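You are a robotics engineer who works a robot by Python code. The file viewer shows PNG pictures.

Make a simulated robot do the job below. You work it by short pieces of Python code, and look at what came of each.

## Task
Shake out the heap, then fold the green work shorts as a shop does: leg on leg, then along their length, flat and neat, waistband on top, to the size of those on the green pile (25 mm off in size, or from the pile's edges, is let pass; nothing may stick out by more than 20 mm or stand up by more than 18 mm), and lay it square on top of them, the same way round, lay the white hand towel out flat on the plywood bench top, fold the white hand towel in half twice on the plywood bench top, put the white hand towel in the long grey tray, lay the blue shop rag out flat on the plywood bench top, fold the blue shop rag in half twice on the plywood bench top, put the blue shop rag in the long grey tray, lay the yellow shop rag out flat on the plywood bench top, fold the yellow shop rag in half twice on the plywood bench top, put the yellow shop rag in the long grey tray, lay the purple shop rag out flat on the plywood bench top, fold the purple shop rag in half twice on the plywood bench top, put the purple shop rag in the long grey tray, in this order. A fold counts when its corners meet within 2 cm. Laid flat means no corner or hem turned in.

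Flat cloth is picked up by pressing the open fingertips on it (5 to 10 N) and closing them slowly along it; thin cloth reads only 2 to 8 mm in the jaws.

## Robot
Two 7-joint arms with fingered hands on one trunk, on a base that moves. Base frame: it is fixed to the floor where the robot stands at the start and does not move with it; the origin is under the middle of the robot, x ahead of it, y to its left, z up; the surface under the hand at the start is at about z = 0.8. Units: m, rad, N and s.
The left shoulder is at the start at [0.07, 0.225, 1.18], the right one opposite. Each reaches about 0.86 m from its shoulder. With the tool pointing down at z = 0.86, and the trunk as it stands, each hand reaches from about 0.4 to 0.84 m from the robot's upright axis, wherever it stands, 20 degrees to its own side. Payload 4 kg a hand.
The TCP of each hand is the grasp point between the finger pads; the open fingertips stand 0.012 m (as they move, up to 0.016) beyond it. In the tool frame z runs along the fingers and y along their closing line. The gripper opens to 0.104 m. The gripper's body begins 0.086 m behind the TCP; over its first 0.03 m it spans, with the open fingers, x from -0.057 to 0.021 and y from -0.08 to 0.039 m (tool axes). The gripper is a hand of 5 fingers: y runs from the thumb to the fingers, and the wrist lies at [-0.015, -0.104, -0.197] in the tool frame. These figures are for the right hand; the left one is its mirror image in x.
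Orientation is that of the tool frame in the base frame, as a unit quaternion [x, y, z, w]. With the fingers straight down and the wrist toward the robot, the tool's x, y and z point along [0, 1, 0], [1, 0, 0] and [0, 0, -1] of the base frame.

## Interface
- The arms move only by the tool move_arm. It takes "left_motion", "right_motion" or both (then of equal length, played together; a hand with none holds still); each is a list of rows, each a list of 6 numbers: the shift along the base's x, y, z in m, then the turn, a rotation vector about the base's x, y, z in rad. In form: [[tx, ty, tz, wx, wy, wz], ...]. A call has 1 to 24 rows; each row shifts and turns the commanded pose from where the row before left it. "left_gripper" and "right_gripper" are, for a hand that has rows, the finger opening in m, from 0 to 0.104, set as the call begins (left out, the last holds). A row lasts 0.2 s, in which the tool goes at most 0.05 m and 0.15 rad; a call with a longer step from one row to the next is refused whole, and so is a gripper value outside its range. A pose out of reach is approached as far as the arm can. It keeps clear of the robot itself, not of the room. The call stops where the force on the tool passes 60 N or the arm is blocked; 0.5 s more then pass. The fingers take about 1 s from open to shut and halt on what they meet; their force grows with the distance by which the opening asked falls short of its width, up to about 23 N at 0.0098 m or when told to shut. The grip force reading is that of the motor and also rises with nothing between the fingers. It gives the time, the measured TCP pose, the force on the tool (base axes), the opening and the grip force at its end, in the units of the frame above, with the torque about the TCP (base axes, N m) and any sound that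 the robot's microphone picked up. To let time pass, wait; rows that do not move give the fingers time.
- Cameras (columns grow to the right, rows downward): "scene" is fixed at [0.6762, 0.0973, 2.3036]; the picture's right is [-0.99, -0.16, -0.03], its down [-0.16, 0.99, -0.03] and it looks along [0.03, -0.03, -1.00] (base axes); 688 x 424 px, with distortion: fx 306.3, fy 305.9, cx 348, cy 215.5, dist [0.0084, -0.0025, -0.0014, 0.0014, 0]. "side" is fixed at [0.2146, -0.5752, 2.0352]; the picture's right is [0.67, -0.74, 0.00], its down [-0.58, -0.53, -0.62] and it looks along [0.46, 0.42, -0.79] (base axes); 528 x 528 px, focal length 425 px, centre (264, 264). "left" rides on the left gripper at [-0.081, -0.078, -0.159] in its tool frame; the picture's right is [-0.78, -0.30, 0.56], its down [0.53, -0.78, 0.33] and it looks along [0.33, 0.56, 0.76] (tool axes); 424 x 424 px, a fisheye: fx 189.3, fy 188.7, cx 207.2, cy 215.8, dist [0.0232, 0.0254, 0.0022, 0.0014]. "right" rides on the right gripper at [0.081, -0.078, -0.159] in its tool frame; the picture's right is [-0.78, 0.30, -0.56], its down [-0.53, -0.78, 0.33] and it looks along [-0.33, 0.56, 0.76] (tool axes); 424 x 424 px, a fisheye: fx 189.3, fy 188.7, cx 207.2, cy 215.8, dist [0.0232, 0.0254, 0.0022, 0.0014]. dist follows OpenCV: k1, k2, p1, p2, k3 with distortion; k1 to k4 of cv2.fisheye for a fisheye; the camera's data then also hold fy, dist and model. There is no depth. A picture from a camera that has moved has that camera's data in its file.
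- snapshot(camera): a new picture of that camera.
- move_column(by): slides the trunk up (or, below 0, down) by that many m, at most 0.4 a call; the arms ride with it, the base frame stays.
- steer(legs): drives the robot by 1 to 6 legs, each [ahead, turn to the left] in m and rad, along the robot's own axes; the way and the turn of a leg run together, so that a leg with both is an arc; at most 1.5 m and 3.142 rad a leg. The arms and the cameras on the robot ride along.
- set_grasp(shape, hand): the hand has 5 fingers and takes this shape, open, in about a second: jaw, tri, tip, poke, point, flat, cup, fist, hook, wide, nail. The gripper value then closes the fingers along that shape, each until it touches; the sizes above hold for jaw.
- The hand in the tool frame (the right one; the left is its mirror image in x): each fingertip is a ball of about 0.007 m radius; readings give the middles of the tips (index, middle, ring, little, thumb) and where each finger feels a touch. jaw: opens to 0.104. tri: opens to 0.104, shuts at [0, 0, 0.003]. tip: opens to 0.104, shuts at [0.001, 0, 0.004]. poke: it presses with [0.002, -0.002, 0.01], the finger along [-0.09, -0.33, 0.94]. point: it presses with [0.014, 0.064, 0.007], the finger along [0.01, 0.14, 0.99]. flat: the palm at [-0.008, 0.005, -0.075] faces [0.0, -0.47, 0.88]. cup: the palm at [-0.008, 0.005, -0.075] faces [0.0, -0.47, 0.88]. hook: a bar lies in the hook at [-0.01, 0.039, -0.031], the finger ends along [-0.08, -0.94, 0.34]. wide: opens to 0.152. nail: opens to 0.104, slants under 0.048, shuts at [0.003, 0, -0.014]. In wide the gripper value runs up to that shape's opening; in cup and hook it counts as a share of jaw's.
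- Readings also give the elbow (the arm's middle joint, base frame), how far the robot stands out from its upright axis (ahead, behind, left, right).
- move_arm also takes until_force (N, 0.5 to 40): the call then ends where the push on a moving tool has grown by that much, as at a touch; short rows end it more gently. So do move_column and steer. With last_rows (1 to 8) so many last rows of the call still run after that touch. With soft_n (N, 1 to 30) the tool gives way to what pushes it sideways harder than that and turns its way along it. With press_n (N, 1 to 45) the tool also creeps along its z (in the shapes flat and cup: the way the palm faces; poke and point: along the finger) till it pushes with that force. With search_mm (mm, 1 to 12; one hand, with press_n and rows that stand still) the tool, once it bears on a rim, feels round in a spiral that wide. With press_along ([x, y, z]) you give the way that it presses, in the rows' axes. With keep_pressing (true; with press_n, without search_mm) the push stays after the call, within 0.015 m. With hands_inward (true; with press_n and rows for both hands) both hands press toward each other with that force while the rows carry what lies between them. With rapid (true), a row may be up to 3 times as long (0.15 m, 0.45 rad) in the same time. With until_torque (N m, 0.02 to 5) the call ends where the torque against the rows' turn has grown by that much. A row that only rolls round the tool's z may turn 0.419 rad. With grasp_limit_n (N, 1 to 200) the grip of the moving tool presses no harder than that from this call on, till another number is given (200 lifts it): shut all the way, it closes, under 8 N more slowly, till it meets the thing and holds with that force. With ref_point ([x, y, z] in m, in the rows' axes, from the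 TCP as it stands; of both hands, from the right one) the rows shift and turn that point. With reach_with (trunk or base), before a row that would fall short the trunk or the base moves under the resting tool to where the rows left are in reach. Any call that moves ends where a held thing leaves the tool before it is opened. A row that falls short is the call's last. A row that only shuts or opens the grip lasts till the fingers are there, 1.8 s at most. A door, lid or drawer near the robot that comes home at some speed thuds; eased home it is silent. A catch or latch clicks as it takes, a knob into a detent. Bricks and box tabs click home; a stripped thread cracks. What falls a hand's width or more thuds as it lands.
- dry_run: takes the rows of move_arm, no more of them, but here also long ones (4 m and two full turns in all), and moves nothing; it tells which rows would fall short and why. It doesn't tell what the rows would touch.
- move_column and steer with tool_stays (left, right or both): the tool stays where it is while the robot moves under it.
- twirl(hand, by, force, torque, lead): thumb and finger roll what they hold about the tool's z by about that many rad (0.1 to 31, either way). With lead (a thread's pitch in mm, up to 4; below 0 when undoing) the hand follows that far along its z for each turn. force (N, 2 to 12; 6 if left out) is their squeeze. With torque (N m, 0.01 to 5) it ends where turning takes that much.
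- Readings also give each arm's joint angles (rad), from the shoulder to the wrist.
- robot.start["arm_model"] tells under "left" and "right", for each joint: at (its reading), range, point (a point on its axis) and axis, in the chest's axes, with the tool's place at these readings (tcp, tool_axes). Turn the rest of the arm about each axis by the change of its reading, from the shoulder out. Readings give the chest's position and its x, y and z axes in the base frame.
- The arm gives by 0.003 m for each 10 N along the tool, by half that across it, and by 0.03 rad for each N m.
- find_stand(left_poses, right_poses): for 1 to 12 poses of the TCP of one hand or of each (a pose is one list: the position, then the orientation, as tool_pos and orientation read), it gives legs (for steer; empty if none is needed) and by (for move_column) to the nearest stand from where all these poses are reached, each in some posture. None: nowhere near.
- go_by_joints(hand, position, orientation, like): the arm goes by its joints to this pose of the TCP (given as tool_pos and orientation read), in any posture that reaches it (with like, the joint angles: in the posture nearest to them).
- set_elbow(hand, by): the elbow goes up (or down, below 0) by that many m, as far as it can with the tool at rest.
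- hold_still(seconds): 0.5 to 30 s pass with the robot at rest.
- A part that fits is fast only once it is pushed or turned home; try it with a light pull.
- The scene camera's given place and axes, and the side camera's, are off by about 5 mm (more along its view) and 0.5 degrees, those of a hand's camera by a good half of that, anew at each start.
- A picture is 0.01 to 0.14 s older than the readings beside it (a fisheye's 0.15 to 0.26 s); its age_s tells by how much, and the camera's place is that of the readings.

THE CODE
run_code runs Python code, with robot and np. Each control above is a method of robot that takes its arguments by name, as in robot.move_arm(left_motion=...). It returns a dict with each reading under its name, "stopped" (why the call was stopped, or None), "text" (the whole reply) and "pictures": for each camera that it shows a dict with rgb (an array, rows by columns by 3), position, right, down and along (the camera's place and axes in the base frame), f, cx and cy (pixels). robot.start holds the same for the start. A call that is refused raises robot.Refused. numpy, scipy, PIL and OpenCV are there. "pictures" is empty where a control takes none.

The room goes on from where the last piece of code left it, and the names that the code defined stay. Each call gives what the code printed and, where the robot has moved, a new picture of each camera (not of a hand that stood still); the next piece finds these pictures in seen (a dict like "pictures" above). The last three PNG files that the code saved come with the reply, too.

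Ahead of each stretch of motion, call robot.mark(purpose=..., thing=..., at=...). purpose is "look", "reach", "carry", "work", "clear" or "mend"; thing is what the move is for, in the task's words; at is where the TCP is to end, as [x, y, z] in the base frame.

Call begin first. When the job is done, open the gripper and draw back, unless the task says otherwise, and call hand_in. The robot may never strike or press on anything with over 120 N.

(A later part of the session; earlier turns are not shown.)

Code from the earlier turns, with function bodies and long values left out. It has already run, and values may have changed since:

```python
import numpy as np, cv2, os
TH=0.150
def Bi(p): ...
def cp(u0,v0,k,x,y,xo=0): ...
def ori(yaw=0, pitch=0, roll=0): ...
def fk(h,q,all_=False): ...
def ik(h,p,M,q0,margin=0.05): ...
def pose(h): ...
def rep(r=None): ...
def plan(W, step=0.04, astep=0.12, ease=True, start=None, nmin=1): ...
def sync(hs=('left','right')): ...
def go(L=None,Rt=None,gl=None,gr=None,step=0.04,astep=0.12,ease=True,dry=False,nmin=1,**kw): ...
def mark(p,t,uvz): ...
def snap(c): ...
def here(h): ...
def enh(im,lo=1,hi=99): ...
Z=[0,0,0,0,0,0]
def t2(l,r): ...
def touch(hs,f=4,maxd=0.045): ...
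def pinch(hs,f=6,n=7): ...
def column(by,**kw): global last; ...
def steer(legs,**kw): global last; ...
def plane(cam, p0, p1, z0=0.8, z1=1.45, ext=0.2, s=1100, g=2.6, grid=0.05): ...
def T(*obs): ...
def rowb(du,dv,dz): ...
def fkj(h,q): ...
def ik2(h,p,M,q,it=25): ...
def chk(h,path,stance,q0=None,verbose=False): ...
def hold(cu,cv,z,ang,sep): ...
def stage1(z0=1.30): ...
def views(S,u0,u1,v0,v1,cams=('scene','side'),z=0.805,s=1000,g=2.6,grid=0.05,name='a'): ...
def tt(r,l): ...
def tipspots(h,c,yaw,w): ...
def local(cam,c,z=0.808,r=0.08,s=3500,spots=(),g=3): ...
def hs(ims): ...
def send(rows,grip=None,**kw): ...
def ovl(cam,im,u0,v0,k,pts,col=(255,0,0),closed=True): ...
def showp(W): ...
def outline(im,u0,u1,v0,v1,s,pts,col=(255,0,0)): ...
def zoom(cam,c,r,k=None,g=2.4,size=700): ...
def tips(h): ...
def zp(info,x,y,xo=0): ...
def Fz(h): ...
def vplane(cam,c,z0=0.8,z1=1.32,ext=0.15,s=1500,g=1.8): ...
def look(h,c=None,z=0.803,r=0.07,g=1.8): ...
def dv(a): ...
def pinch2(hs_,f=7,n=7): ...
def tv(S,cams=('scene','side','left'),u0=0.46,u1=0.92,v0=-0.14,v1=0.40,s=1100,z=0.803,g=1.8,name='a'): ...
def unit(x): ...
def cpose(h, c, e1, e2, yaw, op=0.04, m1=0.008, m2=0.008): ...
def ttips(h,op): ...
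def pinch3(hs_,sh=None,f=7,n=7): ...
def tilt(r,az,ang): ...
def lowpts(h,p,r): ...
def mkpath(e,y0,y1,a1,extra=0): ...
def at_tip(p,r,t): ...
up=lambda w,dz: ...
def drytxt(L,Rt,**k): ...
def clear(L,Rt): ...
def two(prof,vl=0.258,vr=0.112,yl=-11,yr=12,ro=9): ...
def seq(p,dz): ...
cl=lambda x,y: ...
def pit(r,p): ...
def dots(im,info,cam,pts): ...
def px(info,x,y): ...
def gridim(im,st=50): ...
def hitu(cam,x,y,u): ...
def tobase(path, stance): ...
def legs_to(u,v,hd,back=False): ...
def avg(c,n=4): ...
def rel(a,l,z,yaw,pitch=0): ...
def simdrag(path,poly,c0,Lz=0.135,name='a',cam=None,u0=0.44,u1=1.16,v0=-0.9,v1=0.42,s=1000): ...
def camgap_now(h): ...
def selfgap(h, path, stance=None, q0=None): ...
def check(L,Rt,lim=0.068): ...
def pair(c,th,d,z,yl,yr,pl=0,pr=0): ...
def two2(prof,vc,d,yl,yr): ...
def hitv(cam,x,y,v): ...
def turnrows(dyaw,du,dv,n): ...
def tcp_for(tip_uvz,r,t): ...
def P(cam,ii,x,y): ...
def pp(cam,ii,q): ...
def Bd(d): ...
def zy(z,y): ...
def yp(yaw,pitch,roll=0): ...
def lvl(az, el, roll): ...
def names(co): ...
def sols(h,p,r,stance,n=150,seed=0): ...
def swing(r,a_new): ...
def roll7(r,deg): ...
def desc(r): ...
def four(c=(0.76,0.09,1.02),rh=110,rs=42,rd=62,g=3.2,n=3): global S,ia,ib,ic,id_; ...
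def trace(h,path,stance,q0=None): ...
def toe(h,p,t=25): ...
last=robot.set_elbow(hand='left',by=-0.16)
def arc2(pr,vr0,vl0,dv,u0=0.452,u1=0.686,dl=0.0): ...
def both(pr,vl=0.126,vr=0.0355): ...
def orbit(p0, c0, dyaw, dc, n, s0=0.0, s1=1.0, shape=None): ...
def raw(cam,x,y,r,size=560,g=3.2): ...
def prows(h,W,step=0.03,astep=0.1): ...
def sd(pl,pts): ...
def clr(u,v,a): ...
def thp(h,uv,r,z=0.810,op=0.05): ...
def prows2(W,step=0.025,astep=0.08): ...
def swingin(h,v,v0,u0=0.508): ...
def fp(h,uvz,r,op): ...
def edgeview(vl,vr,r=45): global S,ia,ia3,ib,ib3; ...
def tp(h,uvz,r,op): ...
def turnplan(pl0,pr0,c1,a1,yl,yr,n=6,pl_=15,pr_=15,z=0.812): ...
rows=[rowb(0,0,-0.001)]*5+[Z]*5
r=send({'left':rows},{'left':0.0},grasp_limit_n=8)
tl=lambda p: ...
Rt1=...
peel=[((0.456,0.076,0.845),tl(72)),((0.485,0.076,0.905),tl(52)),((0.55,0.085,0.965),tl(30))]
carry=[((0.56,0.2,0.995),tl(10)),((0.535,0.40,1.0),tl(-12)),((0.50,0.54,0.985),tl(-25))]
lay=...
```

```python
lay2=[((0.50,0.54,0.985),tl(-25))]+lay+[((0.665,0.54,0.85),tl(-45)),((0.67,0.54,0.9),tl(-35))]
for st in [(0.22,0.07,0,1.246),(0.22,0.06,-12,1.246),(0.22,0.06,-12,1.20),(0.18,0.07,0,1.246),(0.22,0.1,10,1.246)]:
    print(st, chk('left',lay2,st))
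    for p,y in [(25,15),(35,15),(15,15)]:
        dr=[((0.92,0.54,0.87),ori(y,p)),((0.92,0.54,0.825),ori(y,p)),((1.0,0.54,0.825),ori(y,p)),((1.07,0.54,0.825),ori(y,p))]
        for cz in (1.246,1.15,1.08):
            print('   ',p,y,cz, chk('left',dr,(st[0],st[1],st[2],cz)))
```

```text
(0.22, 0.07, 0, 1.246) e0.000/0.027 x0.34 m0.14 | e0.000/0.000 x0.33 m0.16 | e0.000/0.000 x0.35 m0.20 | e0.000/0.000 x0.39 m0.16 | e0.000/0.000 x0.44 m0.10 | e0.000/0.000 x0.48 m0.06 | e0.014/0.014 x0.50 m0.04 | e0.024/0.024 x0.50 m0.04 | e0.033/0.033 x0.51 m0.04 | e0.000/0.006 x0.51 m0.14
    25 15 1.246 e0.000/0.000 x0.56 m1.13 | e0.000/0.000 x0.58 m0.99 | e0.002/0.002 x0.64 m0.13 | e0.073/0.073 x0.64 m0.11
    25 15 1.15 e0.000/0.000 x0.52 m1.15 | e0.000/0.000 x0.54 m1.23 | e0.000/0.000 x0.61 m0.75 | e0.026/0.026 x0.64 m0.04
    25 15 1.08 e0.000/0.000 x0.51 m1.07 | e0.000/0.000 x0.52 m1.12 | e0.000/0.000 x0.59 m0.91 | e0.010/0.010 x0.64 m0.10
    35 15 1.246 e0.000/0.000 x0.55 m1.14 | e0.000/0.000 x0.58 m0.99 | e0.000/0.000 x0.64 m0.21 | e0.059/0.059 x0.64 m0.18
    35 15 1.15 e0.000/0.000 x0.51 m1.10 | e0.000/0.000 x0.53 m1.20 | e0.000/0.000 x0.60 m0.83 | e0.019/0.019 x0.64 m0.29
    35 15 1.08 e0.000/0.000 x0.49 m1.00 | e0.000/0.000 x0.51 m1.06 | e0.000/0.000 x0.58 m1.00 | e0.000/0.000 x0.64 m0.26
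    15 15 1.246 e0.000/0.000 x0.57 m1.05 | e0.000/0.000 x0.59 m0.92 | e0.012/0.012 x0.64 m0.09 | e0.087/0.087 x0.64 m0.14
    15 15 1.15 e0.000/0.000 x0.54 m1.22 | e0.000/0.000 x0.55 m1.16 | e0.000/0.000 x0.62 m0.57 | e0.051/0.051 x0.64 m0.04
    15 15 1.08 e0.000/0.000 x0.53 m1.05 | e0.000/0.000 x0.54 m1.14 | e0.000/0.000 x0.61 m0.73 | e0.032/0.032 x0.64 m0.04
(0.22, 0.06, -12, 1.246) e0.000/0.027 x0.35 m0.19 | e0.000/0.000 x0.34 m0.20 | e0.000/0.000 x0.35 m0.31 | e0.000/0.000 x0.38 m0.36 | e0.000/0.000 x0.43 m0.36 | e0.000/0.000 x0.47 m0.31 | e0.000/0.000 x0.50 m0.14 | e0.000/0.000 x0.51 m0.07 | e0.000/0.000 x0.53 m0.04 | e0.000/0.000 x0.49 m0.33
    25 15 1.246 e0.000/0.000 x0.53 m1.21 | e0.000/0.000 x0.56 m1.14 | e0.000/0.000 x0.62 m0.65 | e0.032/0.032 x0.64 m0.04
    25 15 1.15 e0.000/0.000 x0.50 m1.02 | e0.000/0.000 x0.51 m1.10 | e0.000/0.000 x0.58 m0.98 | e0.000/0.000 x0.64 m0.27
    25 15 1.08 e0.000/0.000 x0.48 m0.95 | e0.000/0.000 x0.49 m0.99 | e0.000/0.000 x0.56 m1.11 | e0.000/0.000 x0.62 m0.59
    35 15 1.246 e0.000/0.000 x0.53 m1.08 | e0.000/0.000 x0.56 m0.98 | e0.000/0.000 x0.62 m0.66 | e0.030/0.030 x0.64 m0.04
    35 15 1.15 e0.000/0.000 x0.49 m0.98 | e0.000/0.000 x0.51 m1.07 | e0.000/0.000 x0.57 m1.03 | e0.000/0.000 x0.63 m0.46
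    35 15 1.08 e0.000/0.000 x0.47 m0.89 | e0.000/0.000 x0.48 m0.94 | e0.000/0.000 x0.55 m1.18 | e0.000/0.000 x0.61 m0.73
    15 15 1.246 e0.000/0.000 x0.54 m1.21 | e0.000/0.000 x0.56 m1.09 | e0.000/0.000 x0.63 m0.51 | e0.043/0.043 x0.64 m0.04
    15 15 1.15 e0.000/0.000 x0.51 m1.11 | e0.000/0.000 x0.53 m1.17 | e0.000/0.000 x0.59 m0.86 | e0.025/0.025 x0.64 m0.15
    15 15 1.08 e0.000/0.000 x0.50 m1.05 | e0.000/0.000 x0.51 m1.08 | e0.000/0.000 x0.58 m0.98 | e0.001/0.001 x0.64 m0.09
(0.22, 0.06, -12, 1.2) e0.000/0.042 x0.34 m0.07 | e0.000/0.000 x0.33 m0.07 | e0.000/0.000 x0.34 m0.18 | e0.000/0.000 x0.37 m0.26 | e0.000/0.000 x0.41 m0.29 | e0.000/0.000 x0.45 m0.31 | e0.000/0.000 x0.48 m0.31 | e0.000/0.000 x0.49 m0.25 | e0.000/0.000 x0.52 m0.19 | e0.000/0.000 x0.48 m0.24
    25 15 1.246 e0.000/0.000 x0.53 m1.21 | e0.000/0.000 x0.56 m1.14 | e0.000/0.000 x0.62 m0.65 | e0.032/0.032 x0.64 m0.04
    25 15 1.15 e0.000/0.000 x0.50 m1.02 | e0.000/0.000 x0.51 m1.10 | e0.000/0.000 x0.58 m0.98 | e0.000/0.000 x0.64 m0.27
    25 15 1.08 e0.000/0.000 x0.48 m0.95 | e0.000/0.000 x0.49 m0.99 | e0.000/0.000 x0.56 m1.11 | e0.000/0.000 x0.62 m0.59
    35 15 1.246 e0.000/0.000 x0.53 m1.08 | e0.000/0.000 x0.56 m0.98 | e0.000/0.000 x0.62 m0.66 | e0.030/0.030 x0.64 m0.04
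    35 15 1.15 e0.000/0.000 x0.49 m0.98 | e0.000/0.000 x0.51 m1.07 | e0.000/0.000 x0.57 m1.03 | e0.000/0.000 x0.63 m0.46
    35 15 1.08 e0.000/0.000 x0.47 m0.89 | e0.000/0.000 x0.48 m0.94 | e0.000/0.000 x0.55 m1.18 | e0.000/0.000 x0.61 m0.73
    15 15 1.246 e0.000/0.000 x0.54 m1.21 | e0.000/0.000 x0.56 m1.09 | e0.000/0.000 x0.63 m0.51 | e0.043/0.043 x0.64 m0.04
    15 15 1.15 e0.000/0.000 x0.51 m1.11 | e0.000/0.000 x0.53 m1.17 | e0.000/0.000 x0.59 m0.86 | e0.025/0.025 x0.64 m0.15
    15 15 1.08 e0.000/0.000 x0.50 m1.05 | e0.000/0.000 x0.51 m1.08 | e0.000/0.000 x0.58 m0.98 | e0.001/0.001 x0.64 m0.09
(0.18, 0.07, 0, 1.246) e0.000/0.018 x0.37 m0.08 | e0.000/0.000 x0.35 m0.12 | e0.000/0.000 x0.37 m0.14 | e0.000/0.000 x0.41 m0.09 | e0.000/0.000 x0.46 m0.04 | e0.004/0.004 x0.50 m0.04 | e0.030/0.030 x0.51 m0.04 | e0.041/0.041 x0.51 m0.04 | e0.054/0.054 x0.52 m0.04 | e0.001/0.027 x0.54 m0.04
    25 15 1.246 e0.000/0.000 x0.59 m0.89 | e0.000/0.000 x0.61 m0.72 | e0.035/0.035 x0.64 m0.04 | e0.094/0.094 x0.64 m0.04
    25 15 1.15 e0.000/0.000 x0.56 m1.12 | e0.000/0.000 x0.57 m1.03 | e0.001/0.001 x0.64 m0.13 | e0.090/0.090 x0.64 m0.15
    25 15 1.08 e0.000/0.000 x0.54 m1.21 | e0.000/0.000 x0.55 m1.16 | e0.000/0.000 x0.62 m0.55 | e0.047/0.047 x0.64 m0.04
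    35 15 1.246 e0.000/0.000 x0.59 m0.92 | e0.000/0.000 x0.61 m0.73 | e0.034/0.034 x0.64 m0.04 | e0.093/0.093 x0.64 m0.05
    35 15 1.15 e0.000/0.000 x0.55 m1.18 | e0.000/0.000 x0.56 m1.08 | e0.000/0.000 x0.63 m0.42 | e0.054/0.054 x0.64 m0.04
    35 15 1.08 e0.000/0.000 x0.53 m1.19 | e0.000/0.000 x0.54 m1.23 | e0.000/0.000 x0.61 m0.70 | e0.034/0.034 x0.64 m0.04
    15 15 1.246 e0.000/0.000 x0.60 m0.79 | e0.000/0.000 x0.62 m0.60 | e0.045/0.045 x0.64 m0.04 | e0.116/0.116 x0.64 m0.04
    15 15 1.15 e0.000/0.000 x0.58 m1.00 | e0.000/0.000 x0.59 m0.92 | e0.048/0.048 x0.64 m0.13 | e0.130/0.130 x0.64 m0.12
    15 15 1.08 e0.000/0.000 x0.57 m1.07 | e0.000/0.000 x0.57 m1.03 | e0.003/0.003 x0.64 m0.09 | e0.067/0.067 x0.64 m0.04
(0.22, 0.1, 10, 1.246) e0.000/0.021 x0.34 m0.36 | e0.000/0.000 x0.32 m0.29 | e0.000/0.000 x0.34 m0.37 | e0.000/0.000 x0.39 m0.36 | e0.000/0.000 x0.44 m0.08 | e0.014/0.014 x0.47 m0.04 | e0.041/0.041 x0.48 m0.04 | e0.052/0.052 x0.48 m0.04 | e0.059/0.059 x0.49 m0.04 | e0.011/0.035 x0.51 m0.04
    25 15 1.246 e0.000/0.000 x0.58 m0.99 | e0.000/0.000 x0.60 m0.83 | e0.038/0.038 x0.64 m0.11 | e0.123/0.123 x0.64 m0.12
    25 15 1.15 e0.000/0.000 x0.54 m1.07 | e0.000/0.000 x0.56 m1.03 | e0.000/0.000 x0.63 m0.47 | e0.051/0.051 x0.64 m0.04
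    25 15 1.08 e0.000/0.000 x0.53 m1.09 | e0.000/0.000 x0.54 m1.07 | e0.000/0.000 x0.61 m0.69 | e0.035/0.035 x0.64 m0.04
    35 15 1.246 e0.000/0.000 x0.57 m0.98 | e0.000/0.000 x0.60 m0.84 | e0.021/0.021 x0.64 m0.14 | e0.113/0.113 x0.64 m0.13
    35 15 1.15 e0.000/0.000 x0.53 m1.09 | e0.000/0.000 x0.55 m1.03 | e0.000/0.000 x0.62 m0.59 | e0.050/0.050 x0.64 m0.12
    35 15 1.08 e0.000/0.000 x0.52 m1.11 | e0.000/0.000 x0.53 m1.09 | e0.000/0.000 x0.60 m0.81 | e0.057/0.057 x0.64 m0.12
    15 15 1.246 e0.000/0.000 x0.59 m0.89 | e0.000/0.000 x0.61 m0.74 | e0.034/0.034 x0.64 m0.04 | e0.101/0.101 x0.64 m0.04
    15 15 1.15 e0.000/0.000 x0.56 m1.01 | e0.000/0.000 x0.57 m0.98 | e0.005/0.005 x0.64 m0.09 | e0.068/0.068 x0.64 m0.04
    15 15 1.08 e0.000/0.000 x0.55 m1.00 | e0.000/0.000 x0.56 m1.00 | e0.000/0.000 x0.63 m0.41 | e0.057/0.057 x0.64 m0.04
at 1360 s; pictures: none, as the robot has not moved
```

```python
mark('clear','yellow shop rag',(0.60,-0.08,1.0))
Rt1=[((0.501,0.081,0.835),ori(68)),((0.53,0.075,0.87),ori(66)),((0.575,0.04,0.92),ori(55))]
r=go(None,Rt1)
mark('carry','yellow shop rag',(0.55,0.085,0.965))
Rt2=[((0.60,-0.03,0.96),ori(42)),((0.60,-0.10,0.99),ori(30)),((0.58,-0.14,1.02),ori(20,10))]
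print(check(peel,Rt2))
```

```text
every row is in reach | left cam/forearm [0.107, 0.107, 0.107] | right cam/forearm [0.107, 0.107, 0.107] | hands 0.117
True
at 1361 s; pictures: scene, right, side
```

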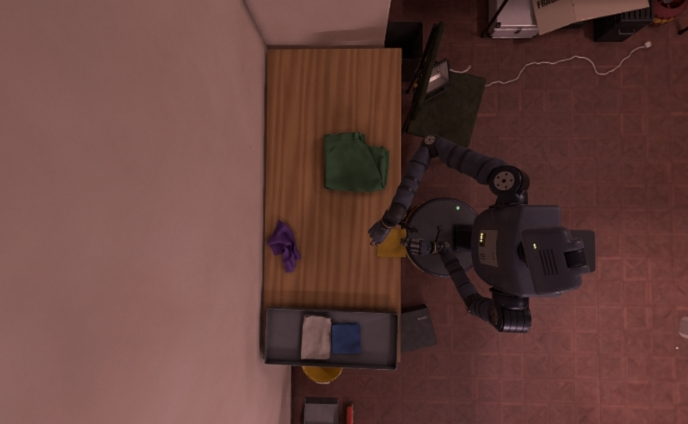

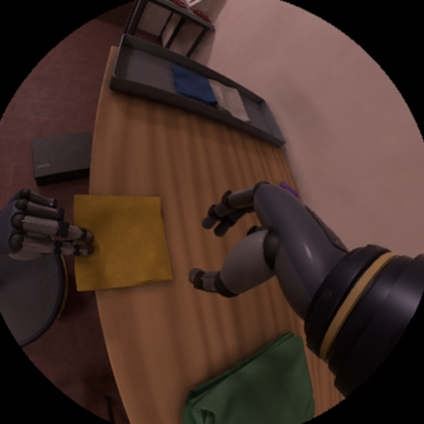

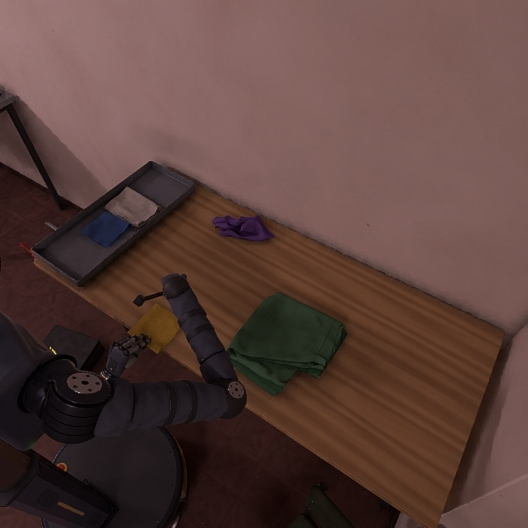

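```python
mark('carry','yellow shop rag',(0.50,0.54,0.985))
Rt2=[((0.60,-0.03,0.96),ori(42)),((0.60,-0.08,0.99),ori(30)),((0.60,-0.09,1.02),ori(25,10))]
r=go(peel,Rt2,step=0.03,astep=0.1)
rep(r)
four((0.55,0.085,0.92),rh=110,rs=50,rd=75)
```

```text
t 1364.3 stopped None base [0.0815, 0.0833, 0.16] chest z 1.247
  left uvz [0.5505 0.0871 0.966 ] yaw 0 z [ 0.5  -0.09 -0.86] F [0.2, -0.4, 0.6] w 0.0 g 7.5 q [ 0.1   0.17 -0.85  2.24 -0.61 -1.31  0.82] el [0.21 0.34 0.93]
  right uvz [ 0.6005 -0.091   1.0208] yaw 25 z [ 0.16  0.07 -0.98] F [-0.2, -0.4, -0.1] w 0.0453 g 0.1 q [ 0.79  0.96 -0.84  2.22  0.77 -1.19  0.66] el [ 0.32 -0.41  1.12]
at 1365 s; pictures: scene, right, left, side, a.png, b.png
```

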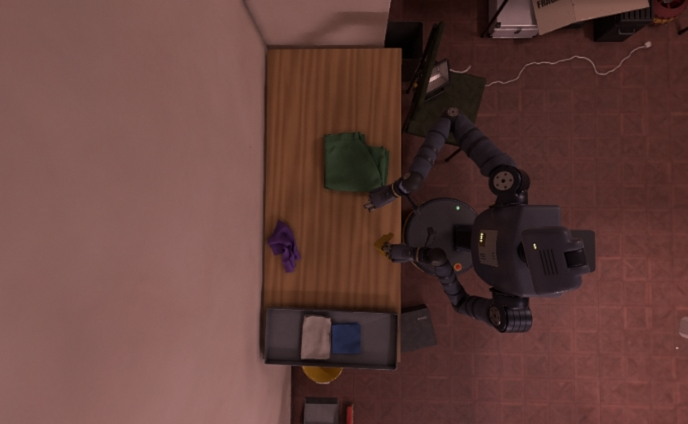

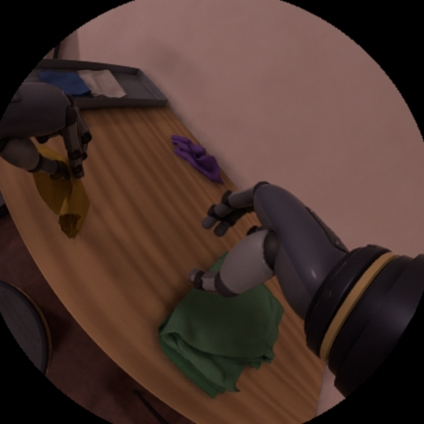

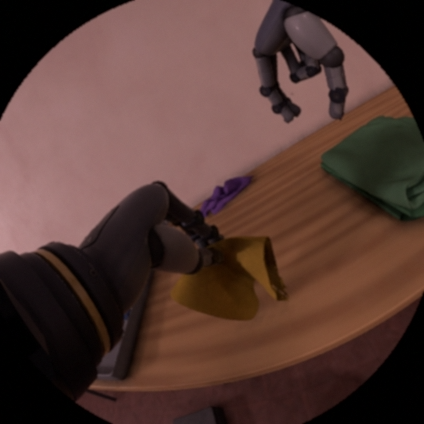

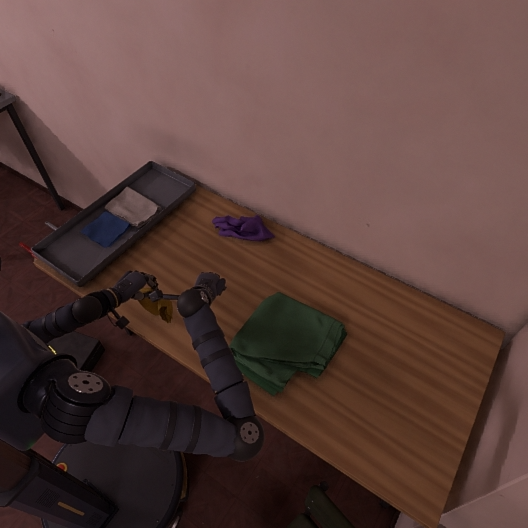

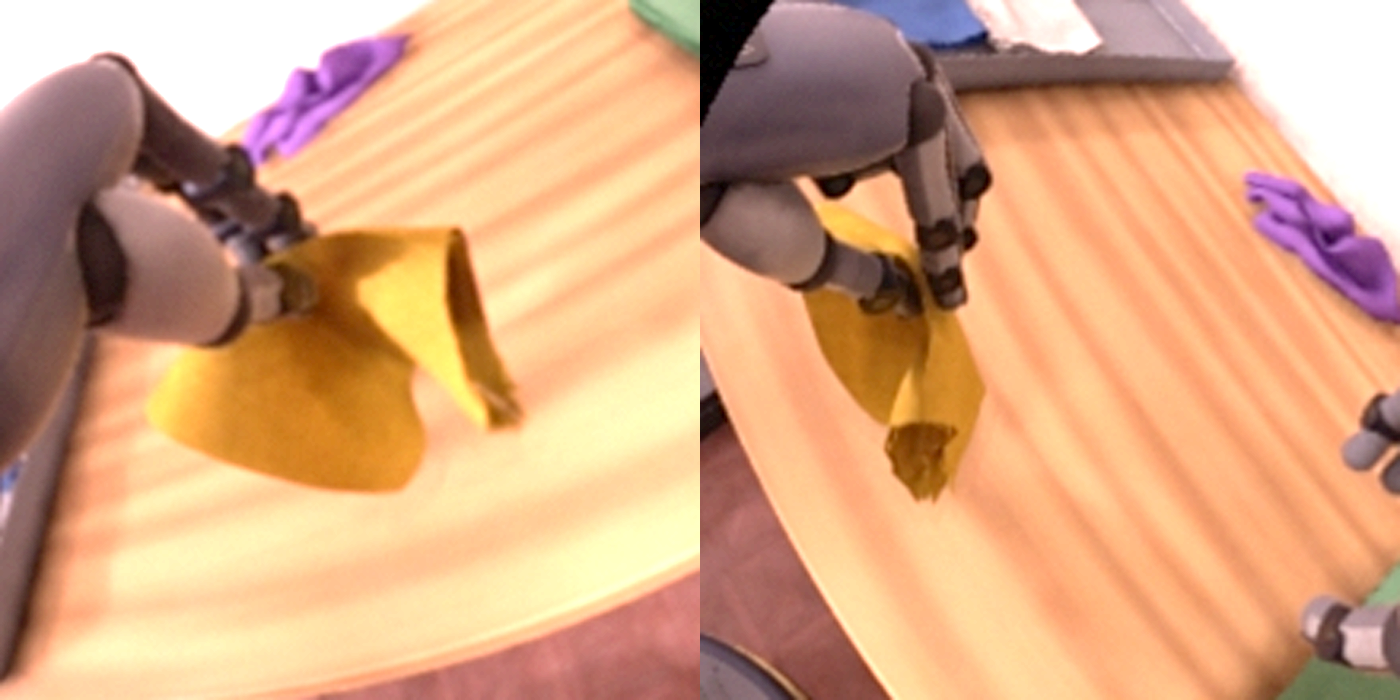

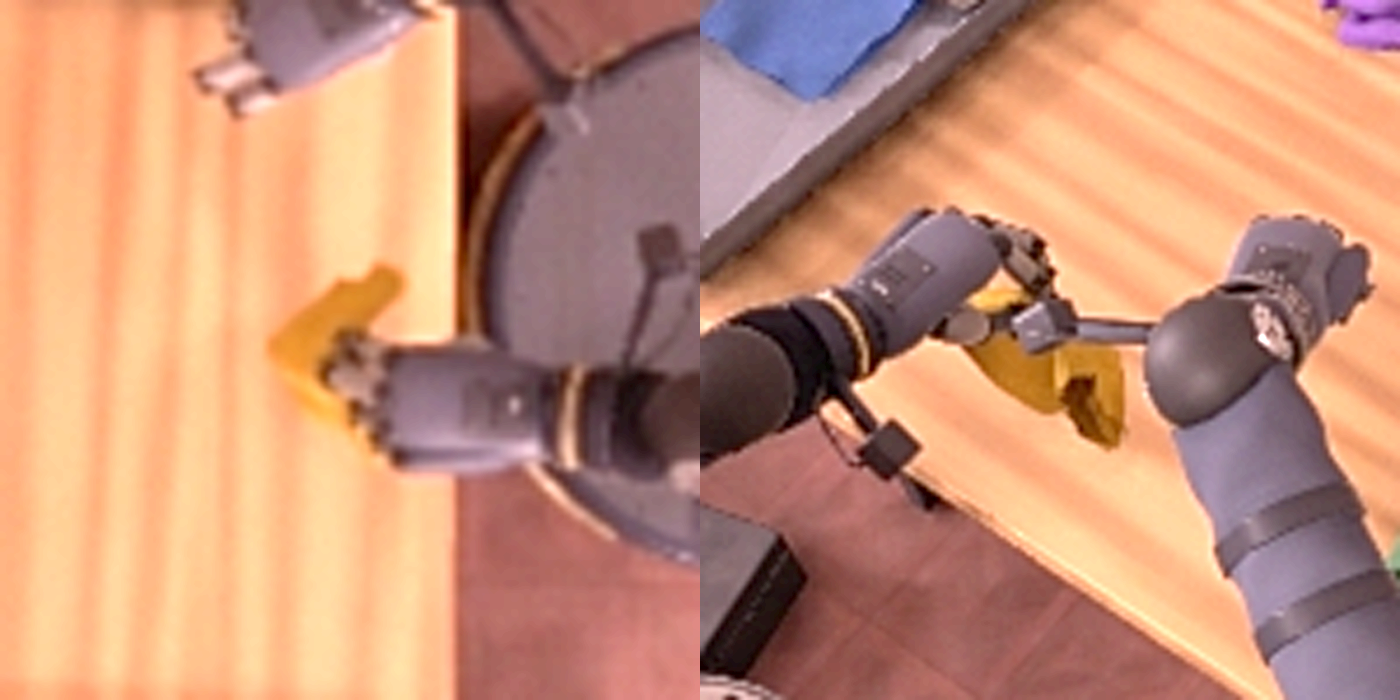

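```python
print(check(carry,None) if False else '')
go(carry,None,dry=True)
r=go(carry,None,step=0.04,astep=0.1)
rep(r)
four((0.50,0.54,0.92),rh=110,rs=50,rd=75)
```

```text
dry 13 every row is in reach
left fingertips at the last pose, as now bent (base frame): [[0.416, 0.601, 0.981], [0.415, 0.618, 0.977], [0.432, 0.644, 1.044], [0.43, 0.656, 1.048], [0.402, 0.608, 0.985]]
t 1369.4 stopped None base [0.0815, 0.0833, 0.16] chest z 1.2469
  left uvz [0.5006 0.5415 0.985 ] yaw -1 z [-0.42 -0.09 -0.9 ] F [-0.5, 0.0, 0.5] w 0.0 g 7.6 q [ 0.1   1.11  0.18  1.8   1.21 -1.7   0.18] el [0.19 0.59 1.11]
  right uvz [ 0.6009 -0.0911  1.0207] yaw 25 z [ 0.16  0.07 -0.99] F [0.6, 0.5, -0.6] w 0.0453 g 0.0 q [ 0.8   0.96 -0.84  2.22  0.78 -1.19  0.66] el [ 0.32 -0.41  1.11]
at 1370 s; pictures: scene, left, side, a.png, b.png
```

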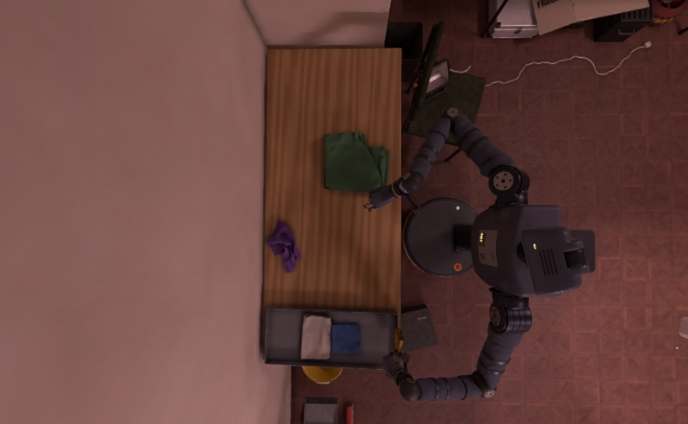

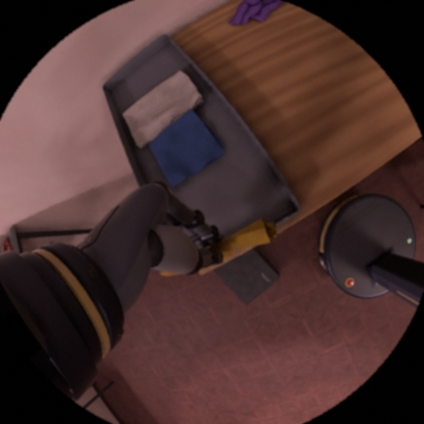

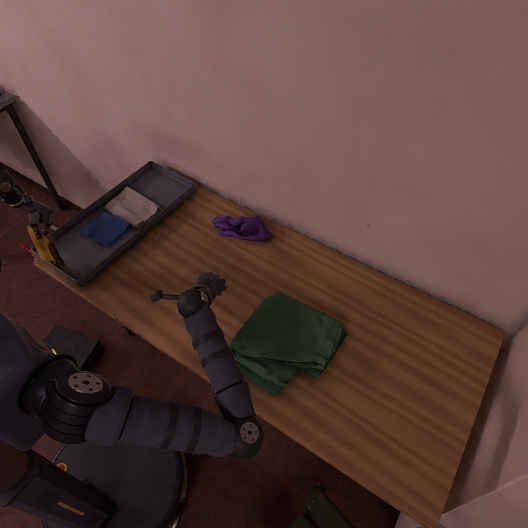

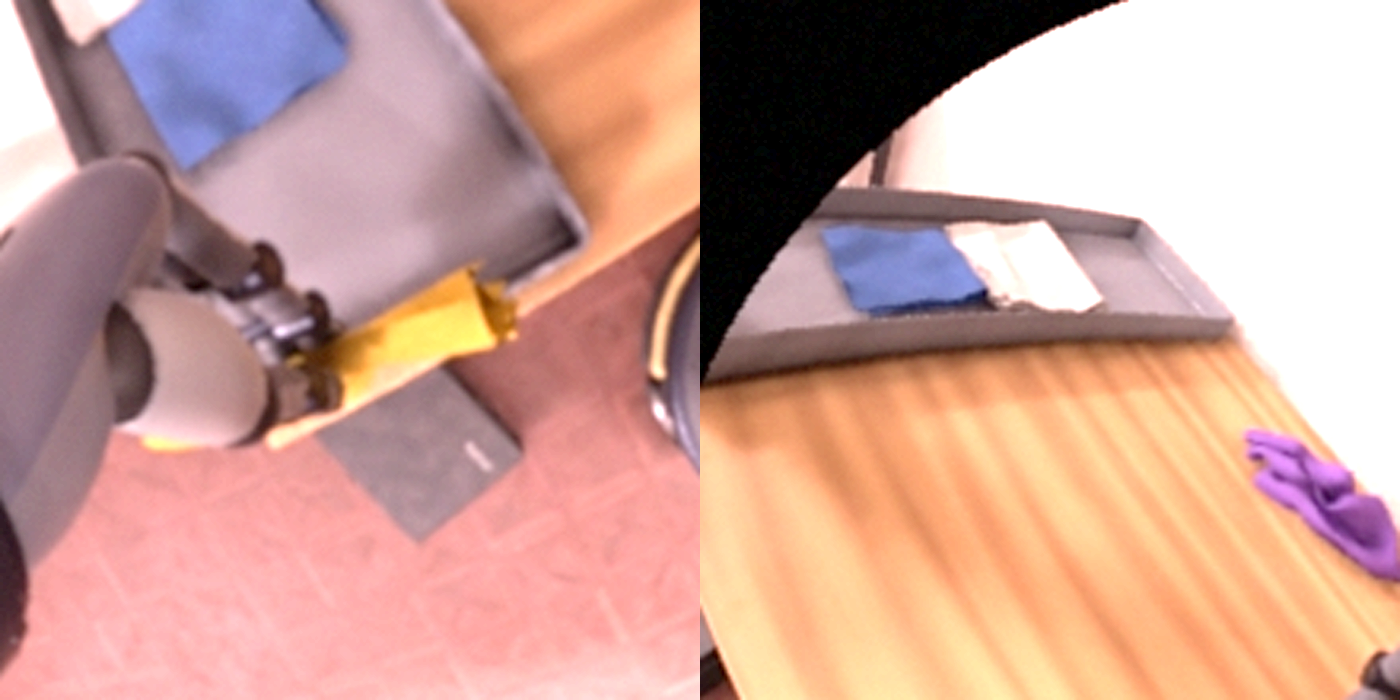

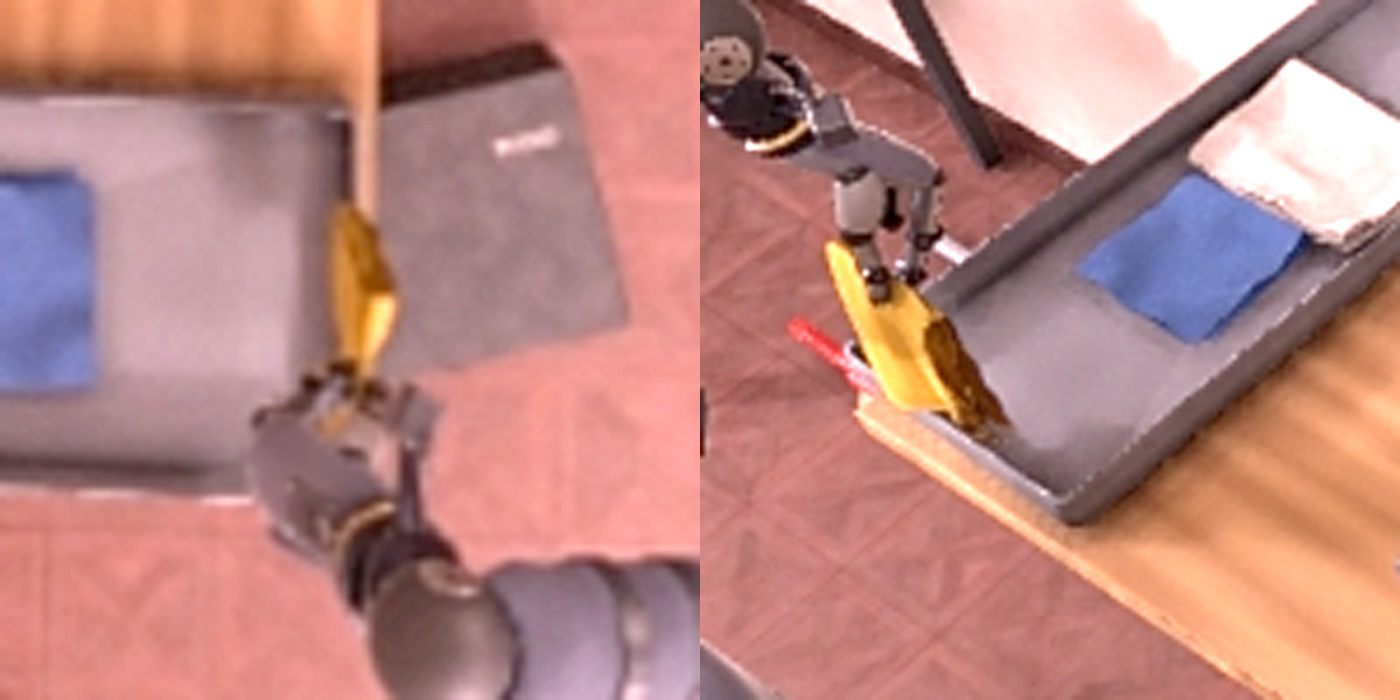

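```python
go(lay,None,dry=True)
go(lay+[((0.66,0.54,0.85),tl(-45))],None,dry=True)
go(lay+[((0.655,0.54,0.852),tl(-42)),((0.665,0.54,0.89),tl(-32))],None,dry=True)
print(last['text'][:1500] if isinstance(last,dict) else last)
q0=np.array([0.1,1.11,0.18,1.8,1.21,-1.7,0.18])
for st in [(0.093,0.07,0.6,1.246),(0.22,0.053,-15,1.246),(0.22,0.053,-15,1.21)]:
    print(st, chk('left',lay2,st,q0=q0,verbose=False))
```

```text
dry 9 every row is in reach
left fingertips at the last pose, as now bent (base frame): [[0.541, 0.62, 0.83], [0.538, 0.636, 0.827], [0.577, 0.666, 0.882], [0.576, 0.678, 0.886], [0.528, 0.628, 0.839]]
dry 9 left hand would fall short: row 9 (row 9: joint 4 at its end (1 is at the shoulder); short by 0.022 m and 0.0 rad; the last pose is in reach with the trunk moved by -0.05 m; with reach_with the robot looks for a place from which the rows are in reach)
left fingertips at the last pose, as now bent (base frame): [[0.573, 0.624, 0.845], [0.57, 0.641, 0.842], [0.608, 0.67, 0.897], [0.608, 0.683, 0.901], [0.56, 0.632, 0.854]]
dry 11 every row is in reach
left fingertips at the last pose, as now bent (base frame): [[0.579, 0.625, 0.885], [0.577, 0.642, 0.882], [0.602, 0.669, 0.946], [0.6, 0.682, 0.95], [0.565, 0.633, 0.891]]
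t: 1369.4
left_tool_pos: [0.4141, 0.6102, 0.985]
left_orientation: [0.632, 0.743, -0.192, -0.106]
left_contact_force: [-0.5, 0.0, 0.5]
left_ft_torque: [0.03, 0.0, -0.03]
left_width: 0.0
left_finger_force: 7.6
left_shape: tri
left_fingertips: [[-0.0101, 0.0031, 0.0043], [0.0077, 0.005, 0.0051], [0.0256, -0.0037, -0.0661], [0.0366, -0.0059, -0.0706], [0.0009, -0.0108, 0.0053]]
left_joint angles: [0.101, 1.11, 0.175, 1.798, 1.21, -1.703, 0.183]
left_elbow: [0.1024, 0.615, 1.1064]
right_tool_pos: [0.6078, -0.0003, 1.0207]
right_orientation: [0.472, 0.877, 0.075, 0.043]
right_contact_force: [0.6, 0.5, -0.6]
right_ft_torque: [-0.04, -0.04, 0.0]
right_width: 0.0453
right_finger_force: 0.0
right_shape: tri
right_fingertips: [[0.0084, 0.0288, 0.0035], [-0.0086, 0.0286, 0.0033], [-0.0255, -0.0064, -0.0558], [-0.0358, -0.0081, -0.062], [0.0004, -0.0315, 0.0035]]
right_joint angles: [0.798, 0.958, -0.843, 2.224, 0.777, -1.192, 0.658]
right_elbow: [0.3803, -0.3613, 1.1132]
left joints allow a turn about the tool's z of: [1.571, -1.047]
trunk travel left (down, up): [-0.742, 0.198]
robot x, y, heading: [0.0815, 0.0833, 0.16]
stands out: [0.565, 0.27, 0.591, 0.563]
chest position: [0.083, 0.0847, 1.2469]
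chest axes: [[0.9878, 0.156, -0.0002], [-0.156, 0.9878, 0.0001], [0.0002, 0.0, 1.0]]
stops so far: 6, the hardest at 118 N
(0.093, 0.07, 0.6, 1.246) e0.000/0.000 x0.43 m0.35 | e0.000/0.000 x0.41 m0.42 | e0.000/0.000 x0.43 m0.49 | e0.000/0.000 x0.48 m0.40 | e0.000/0.000 x0.53 m0.34 | e0.000/0.000 x0.58 m0.33 | e0.000/0.000 x0.62 m0.41 | e0.000/0.000 x0.63 m0.44 | e0.041/0.041 x0.64 m0.19 | e0.000/0.000 x0.62 m0.46
(0.22, 0.053, -15, 1.246) e0.000/0.000 x0.35 m0.19 | e0.000/0.000 x0.34 m0.20 | e0.000/0.000 x0.36 m0.22 | e0.000/0.000 x0.39 m0.24 | e0.000/0.000 x0.43 m0.28 | e0.000/0.000 x0.47 m0.34 | e0.000/0.000 x0.50 m0.42 | e0.000/0.000 x0.51 m0.46 | e0.000/0.000 x0.53 m0.44 | e0.000/0.000 x0.49 m0.51
(0.22, 0.053, -15, 1.21) e0.000/0.000 x0.35 m0.13 | e0.000/0.000 x0.34 m0.14 | e0.000/0.000 x0.35 m0.17 | e0.000/0.000 x0.38 m0.19 | e0.000/0.000 x0.42 m0.24 | e0.000/0.000 x0.46 m0.30 | e0.000/0.000 x0.49 m0.40 | e0.000/0.000 x0.50 m0.45 | e0.000/0.000 x0.52 m0.48 | e0.000/0.000 x0.48 m0.45
at 1371 s; pictures: scene, side
```

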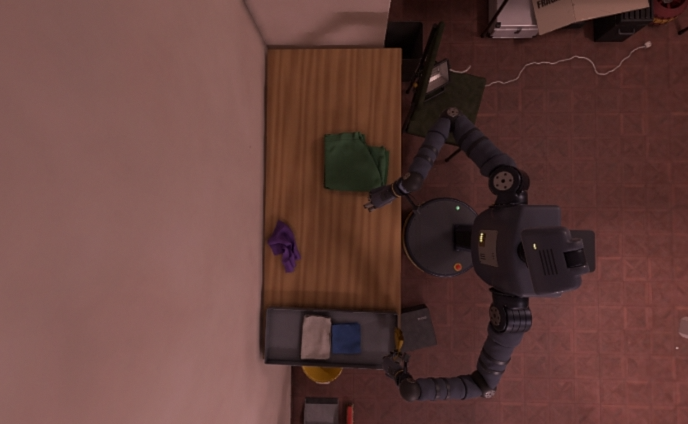

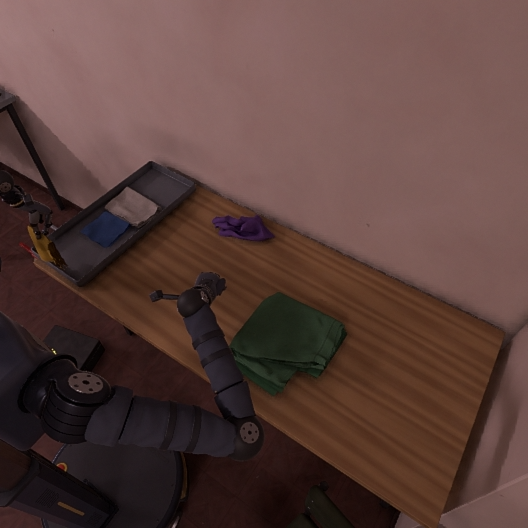

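```python
mark('carry','yellow shop rag',(0.50,0.54,0.985))
r=steer([[0.127,-0.272]],tool_stays='left')
rep(r)
print(Bi(np.r_[last['robot x, y, heading'][:2],0]), np.degrees(last['robot x, y, heading'][2]-TH))
sync()
go(lay+[((0.665,0.54,0.85),tl(-45))],None,dry=True)
```

```text
base uv [0.22  0.054] heading -15.3 None
t 1374.8 stopped None base [0.2093, 0.0863, -0.117] chest z 1.2463
  left uvz [0.5011 0.5412 0.9845] yaw -0 z [-0.43 -0.09 -0.9 ] F [0.0, 0.1, -1.1] w 0.0 g 7.7 q [-0.66  0.58  1.34  2.1   1.17 -2.   -0.16] el [0.25 0.48 1.04]
  right uvz [ 0.6623 -0.2379  1.0205] yaw 9 z [ 0.17  0.03 -0.99] F [-0.2, -0.9, 0.4] w 0.0453 g 0.1 q [ 0.79  0.96 -0.84  2.22  0.78 -1.19  0.65] el [ 0.3  -0.47  1.11]
[0.2198463  0.05405354 0.        ] -15.29797312999298
dry 10 every row is in reach
left fingertips at the last pose, as now bent (base frame): [[0.577, 0.623, 0.845], [0.575, 0.64, 0.842], [0.613, 0.669, 0.897], [0.613, 0.681, 0.902], [0.565, 0.631, 0.854]]
at 1375 s; pictures: scene, right, side
```

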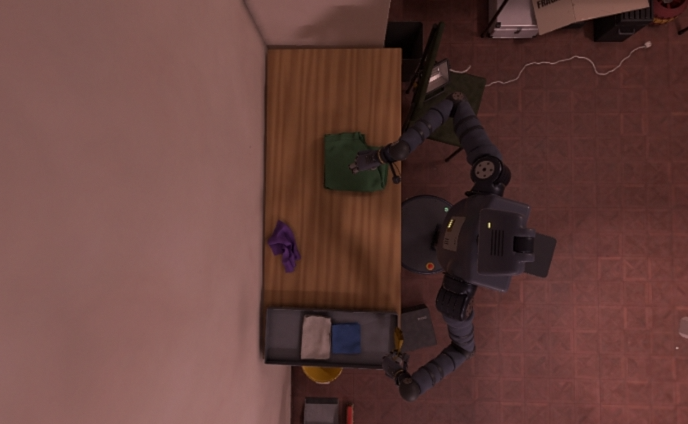

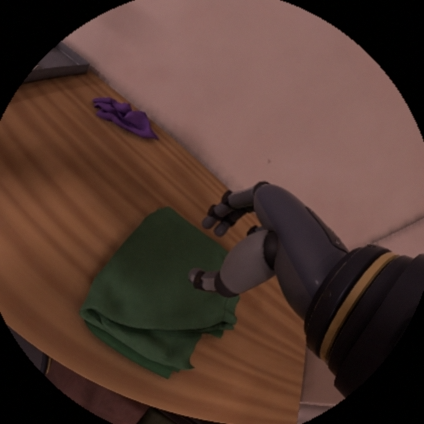

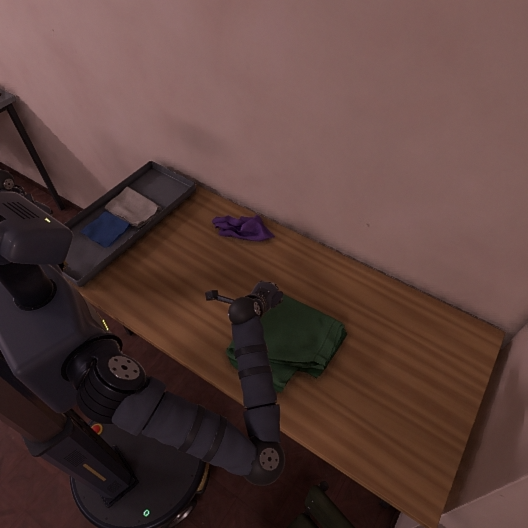

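```python
print([ (round(j['range'][0],2),round(j['range'][1],2)) for j in robot.start['arm_model']['left']['joints']] if 'joints' in robot.start['arm_model']['left'] else robot.start['arm_model']['left'].keys())
try: print(check(lay,None))
except Exception as e: print('E',e)
q0=np.array(last['left_joint angles'])
print(chk('left',lay2,(0.22,0.054,-15.3,1.246),q0=q0,verbose=True))
```

```text
dict_keys(['at', 'range', 'point', 'axis', 'slides', 'tcp', 'tool_axes'])
every row is in reach | left cam/forearm [0.1, 0.101, 0.103, 0.105, 0.106, 0.107, 0.107] | hands 0.602
True
    left [0.5  0.54 0.98] e0.000/0.000 x0.35 m0.11 [-0.79  0.6   1.35  2.11  1.24 -1.9  -0.12] el [0.22 0.5  1.06] wr [0.49 0.57 1.21]
    left [0.46 0.54 0.96] e0.000/0.000 x0.34 m0.18 [-0.92  0.49  1.35  2.14  1.24 -1.82 -0.18] el [0.18 0.48 1.07] wr [0.45 0.57 1.18]
    left [0.46 0.54 0.92] e0.000/0.000 x0.36 m0.22 [-0.91  0.52  1.22  2.08  1.16 -1.79 -0.17] el [0.19 0.48 1.07] wr [0.47 0.57 1.15]
    left [0.49 0.54 0.9 ] e0.000/0.000 x0.39 m0.23 [-0.85  0.65  1.05  1.96  1.11 -1.78 -0.09] el [0.23 0.51 1.07] wr [0.53 0.57 1.12]
    left [0.54 0.54 0.88] e0.000/0.000 x0.43 m0.28 [-0.76  0.82  0.86  1.8   1.12 -1.73 -0.01] el [0.28 0.53 1.08] wr [0.59 0.57 1.09]
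    left [0.57 0.54 0.86] e0.000/0.000 x0.47 m0.33 [-0.63  0.96  0.65  1.63  1.15 -1.67  0.03] el [0.33 0.54 1.09] wr [0.64 0.57 1.07]
    left [0.62 0.54 0.84] e0.000/0.000 x0.50 m0.41 [-0.46  1.06  0.43  1.48  1.19 -1.59  0.03] el [0.37 0.55 1.1 ] wr [0.68 0.57 1.05]
    left [0.63 0.54 0.84] e0.000/0.000 x0.51 m0.45 [-0.39  1.09  0.33  1.42  1.21 -1.55  0.03] el [0.39 0.55 1.1 ] wr [0.69 0.57 1.05]
    left [0.66 0.54 0.85] e0.000/0.000 x0.53 m0.44 [-0.17  1.16  0.14  1.31  1.25 -1.57  0.03] el [0.42 0.55 1.11] wr [0.73 0.57 1.06]
    left [0.67 0.54 0.9 ] e0.000/0.000 x0.49 m0.50 [-0.52  1.18  0.54  1.53  1.3  -1.5   0.07] el [0.39 0.56 1.14] wr [0.7  0.57 1.12]
e0.000/0.000 x0.35 m0.11 | e0.000/0.000 x0.34 m0.18 | e0.000/0.000 x0.36 m0.22 | e0.000/0.000 x0.39 m0.23 | e0.000/0.000 x0.43 m0.28 | e0.000/0.000 x0.47 m0.33 | e0.000/0.000 x0.50 m0.41 | e0.000/0.000 x0.51 m0.45 | e0.000/0.000 x0.53 m0.44 | e0.000/0.000 x0.49 m0.50
at 1377 s; pictures: scene, side
```

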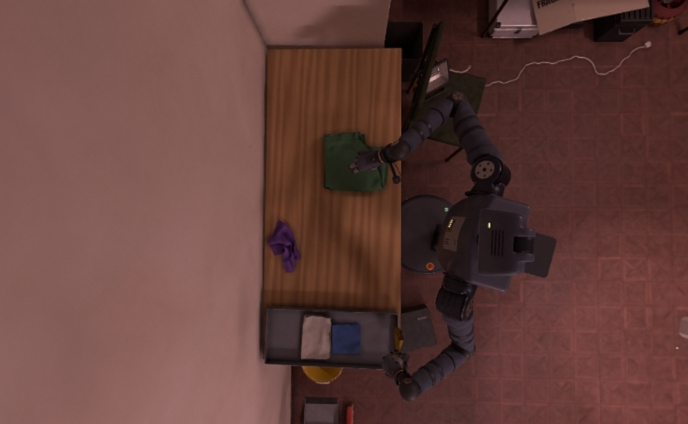

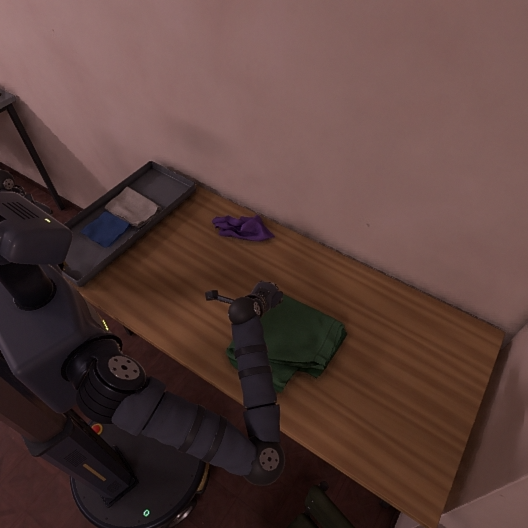

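```python
mark('carry','yellow shop rag',(0.628,0.54,0.835))
r=go(lay[:5],None,step=0.022,astep=0.08)
rep(r)
four((0.54,0.54,0.84),rh=110,rs=45,rd=60)
```

```text
t 1379.7 stopped None base [0.2093, 0.0863, -0.117] chest z 1.2451
  left uvz [0.5747 0.5395 0.8576] yaw -0 z [-0.7  -0.09 -0.7 ] F [0.7, -0.1, 0.1] w 0.0 g 7.3 q [-0.57  0.91  0.66  1.63  1.09 -1.73  0.  ] el [0.33 0.54 1.08]
  right uvz [ 0.6622 -0.2379  1.0206] yaw 9 z [ 0.17  0.03 -0.99] F [0.1, 0.3, -0.5] w 0.0453 g 0.1 q [ 0.8   0.96 -0.84  2.22  0.78 -1.19  0.65] el [ 0.3  -0.47  1.11]
at 1380 s; pictures: scene, left, side, a.png, b.png
```

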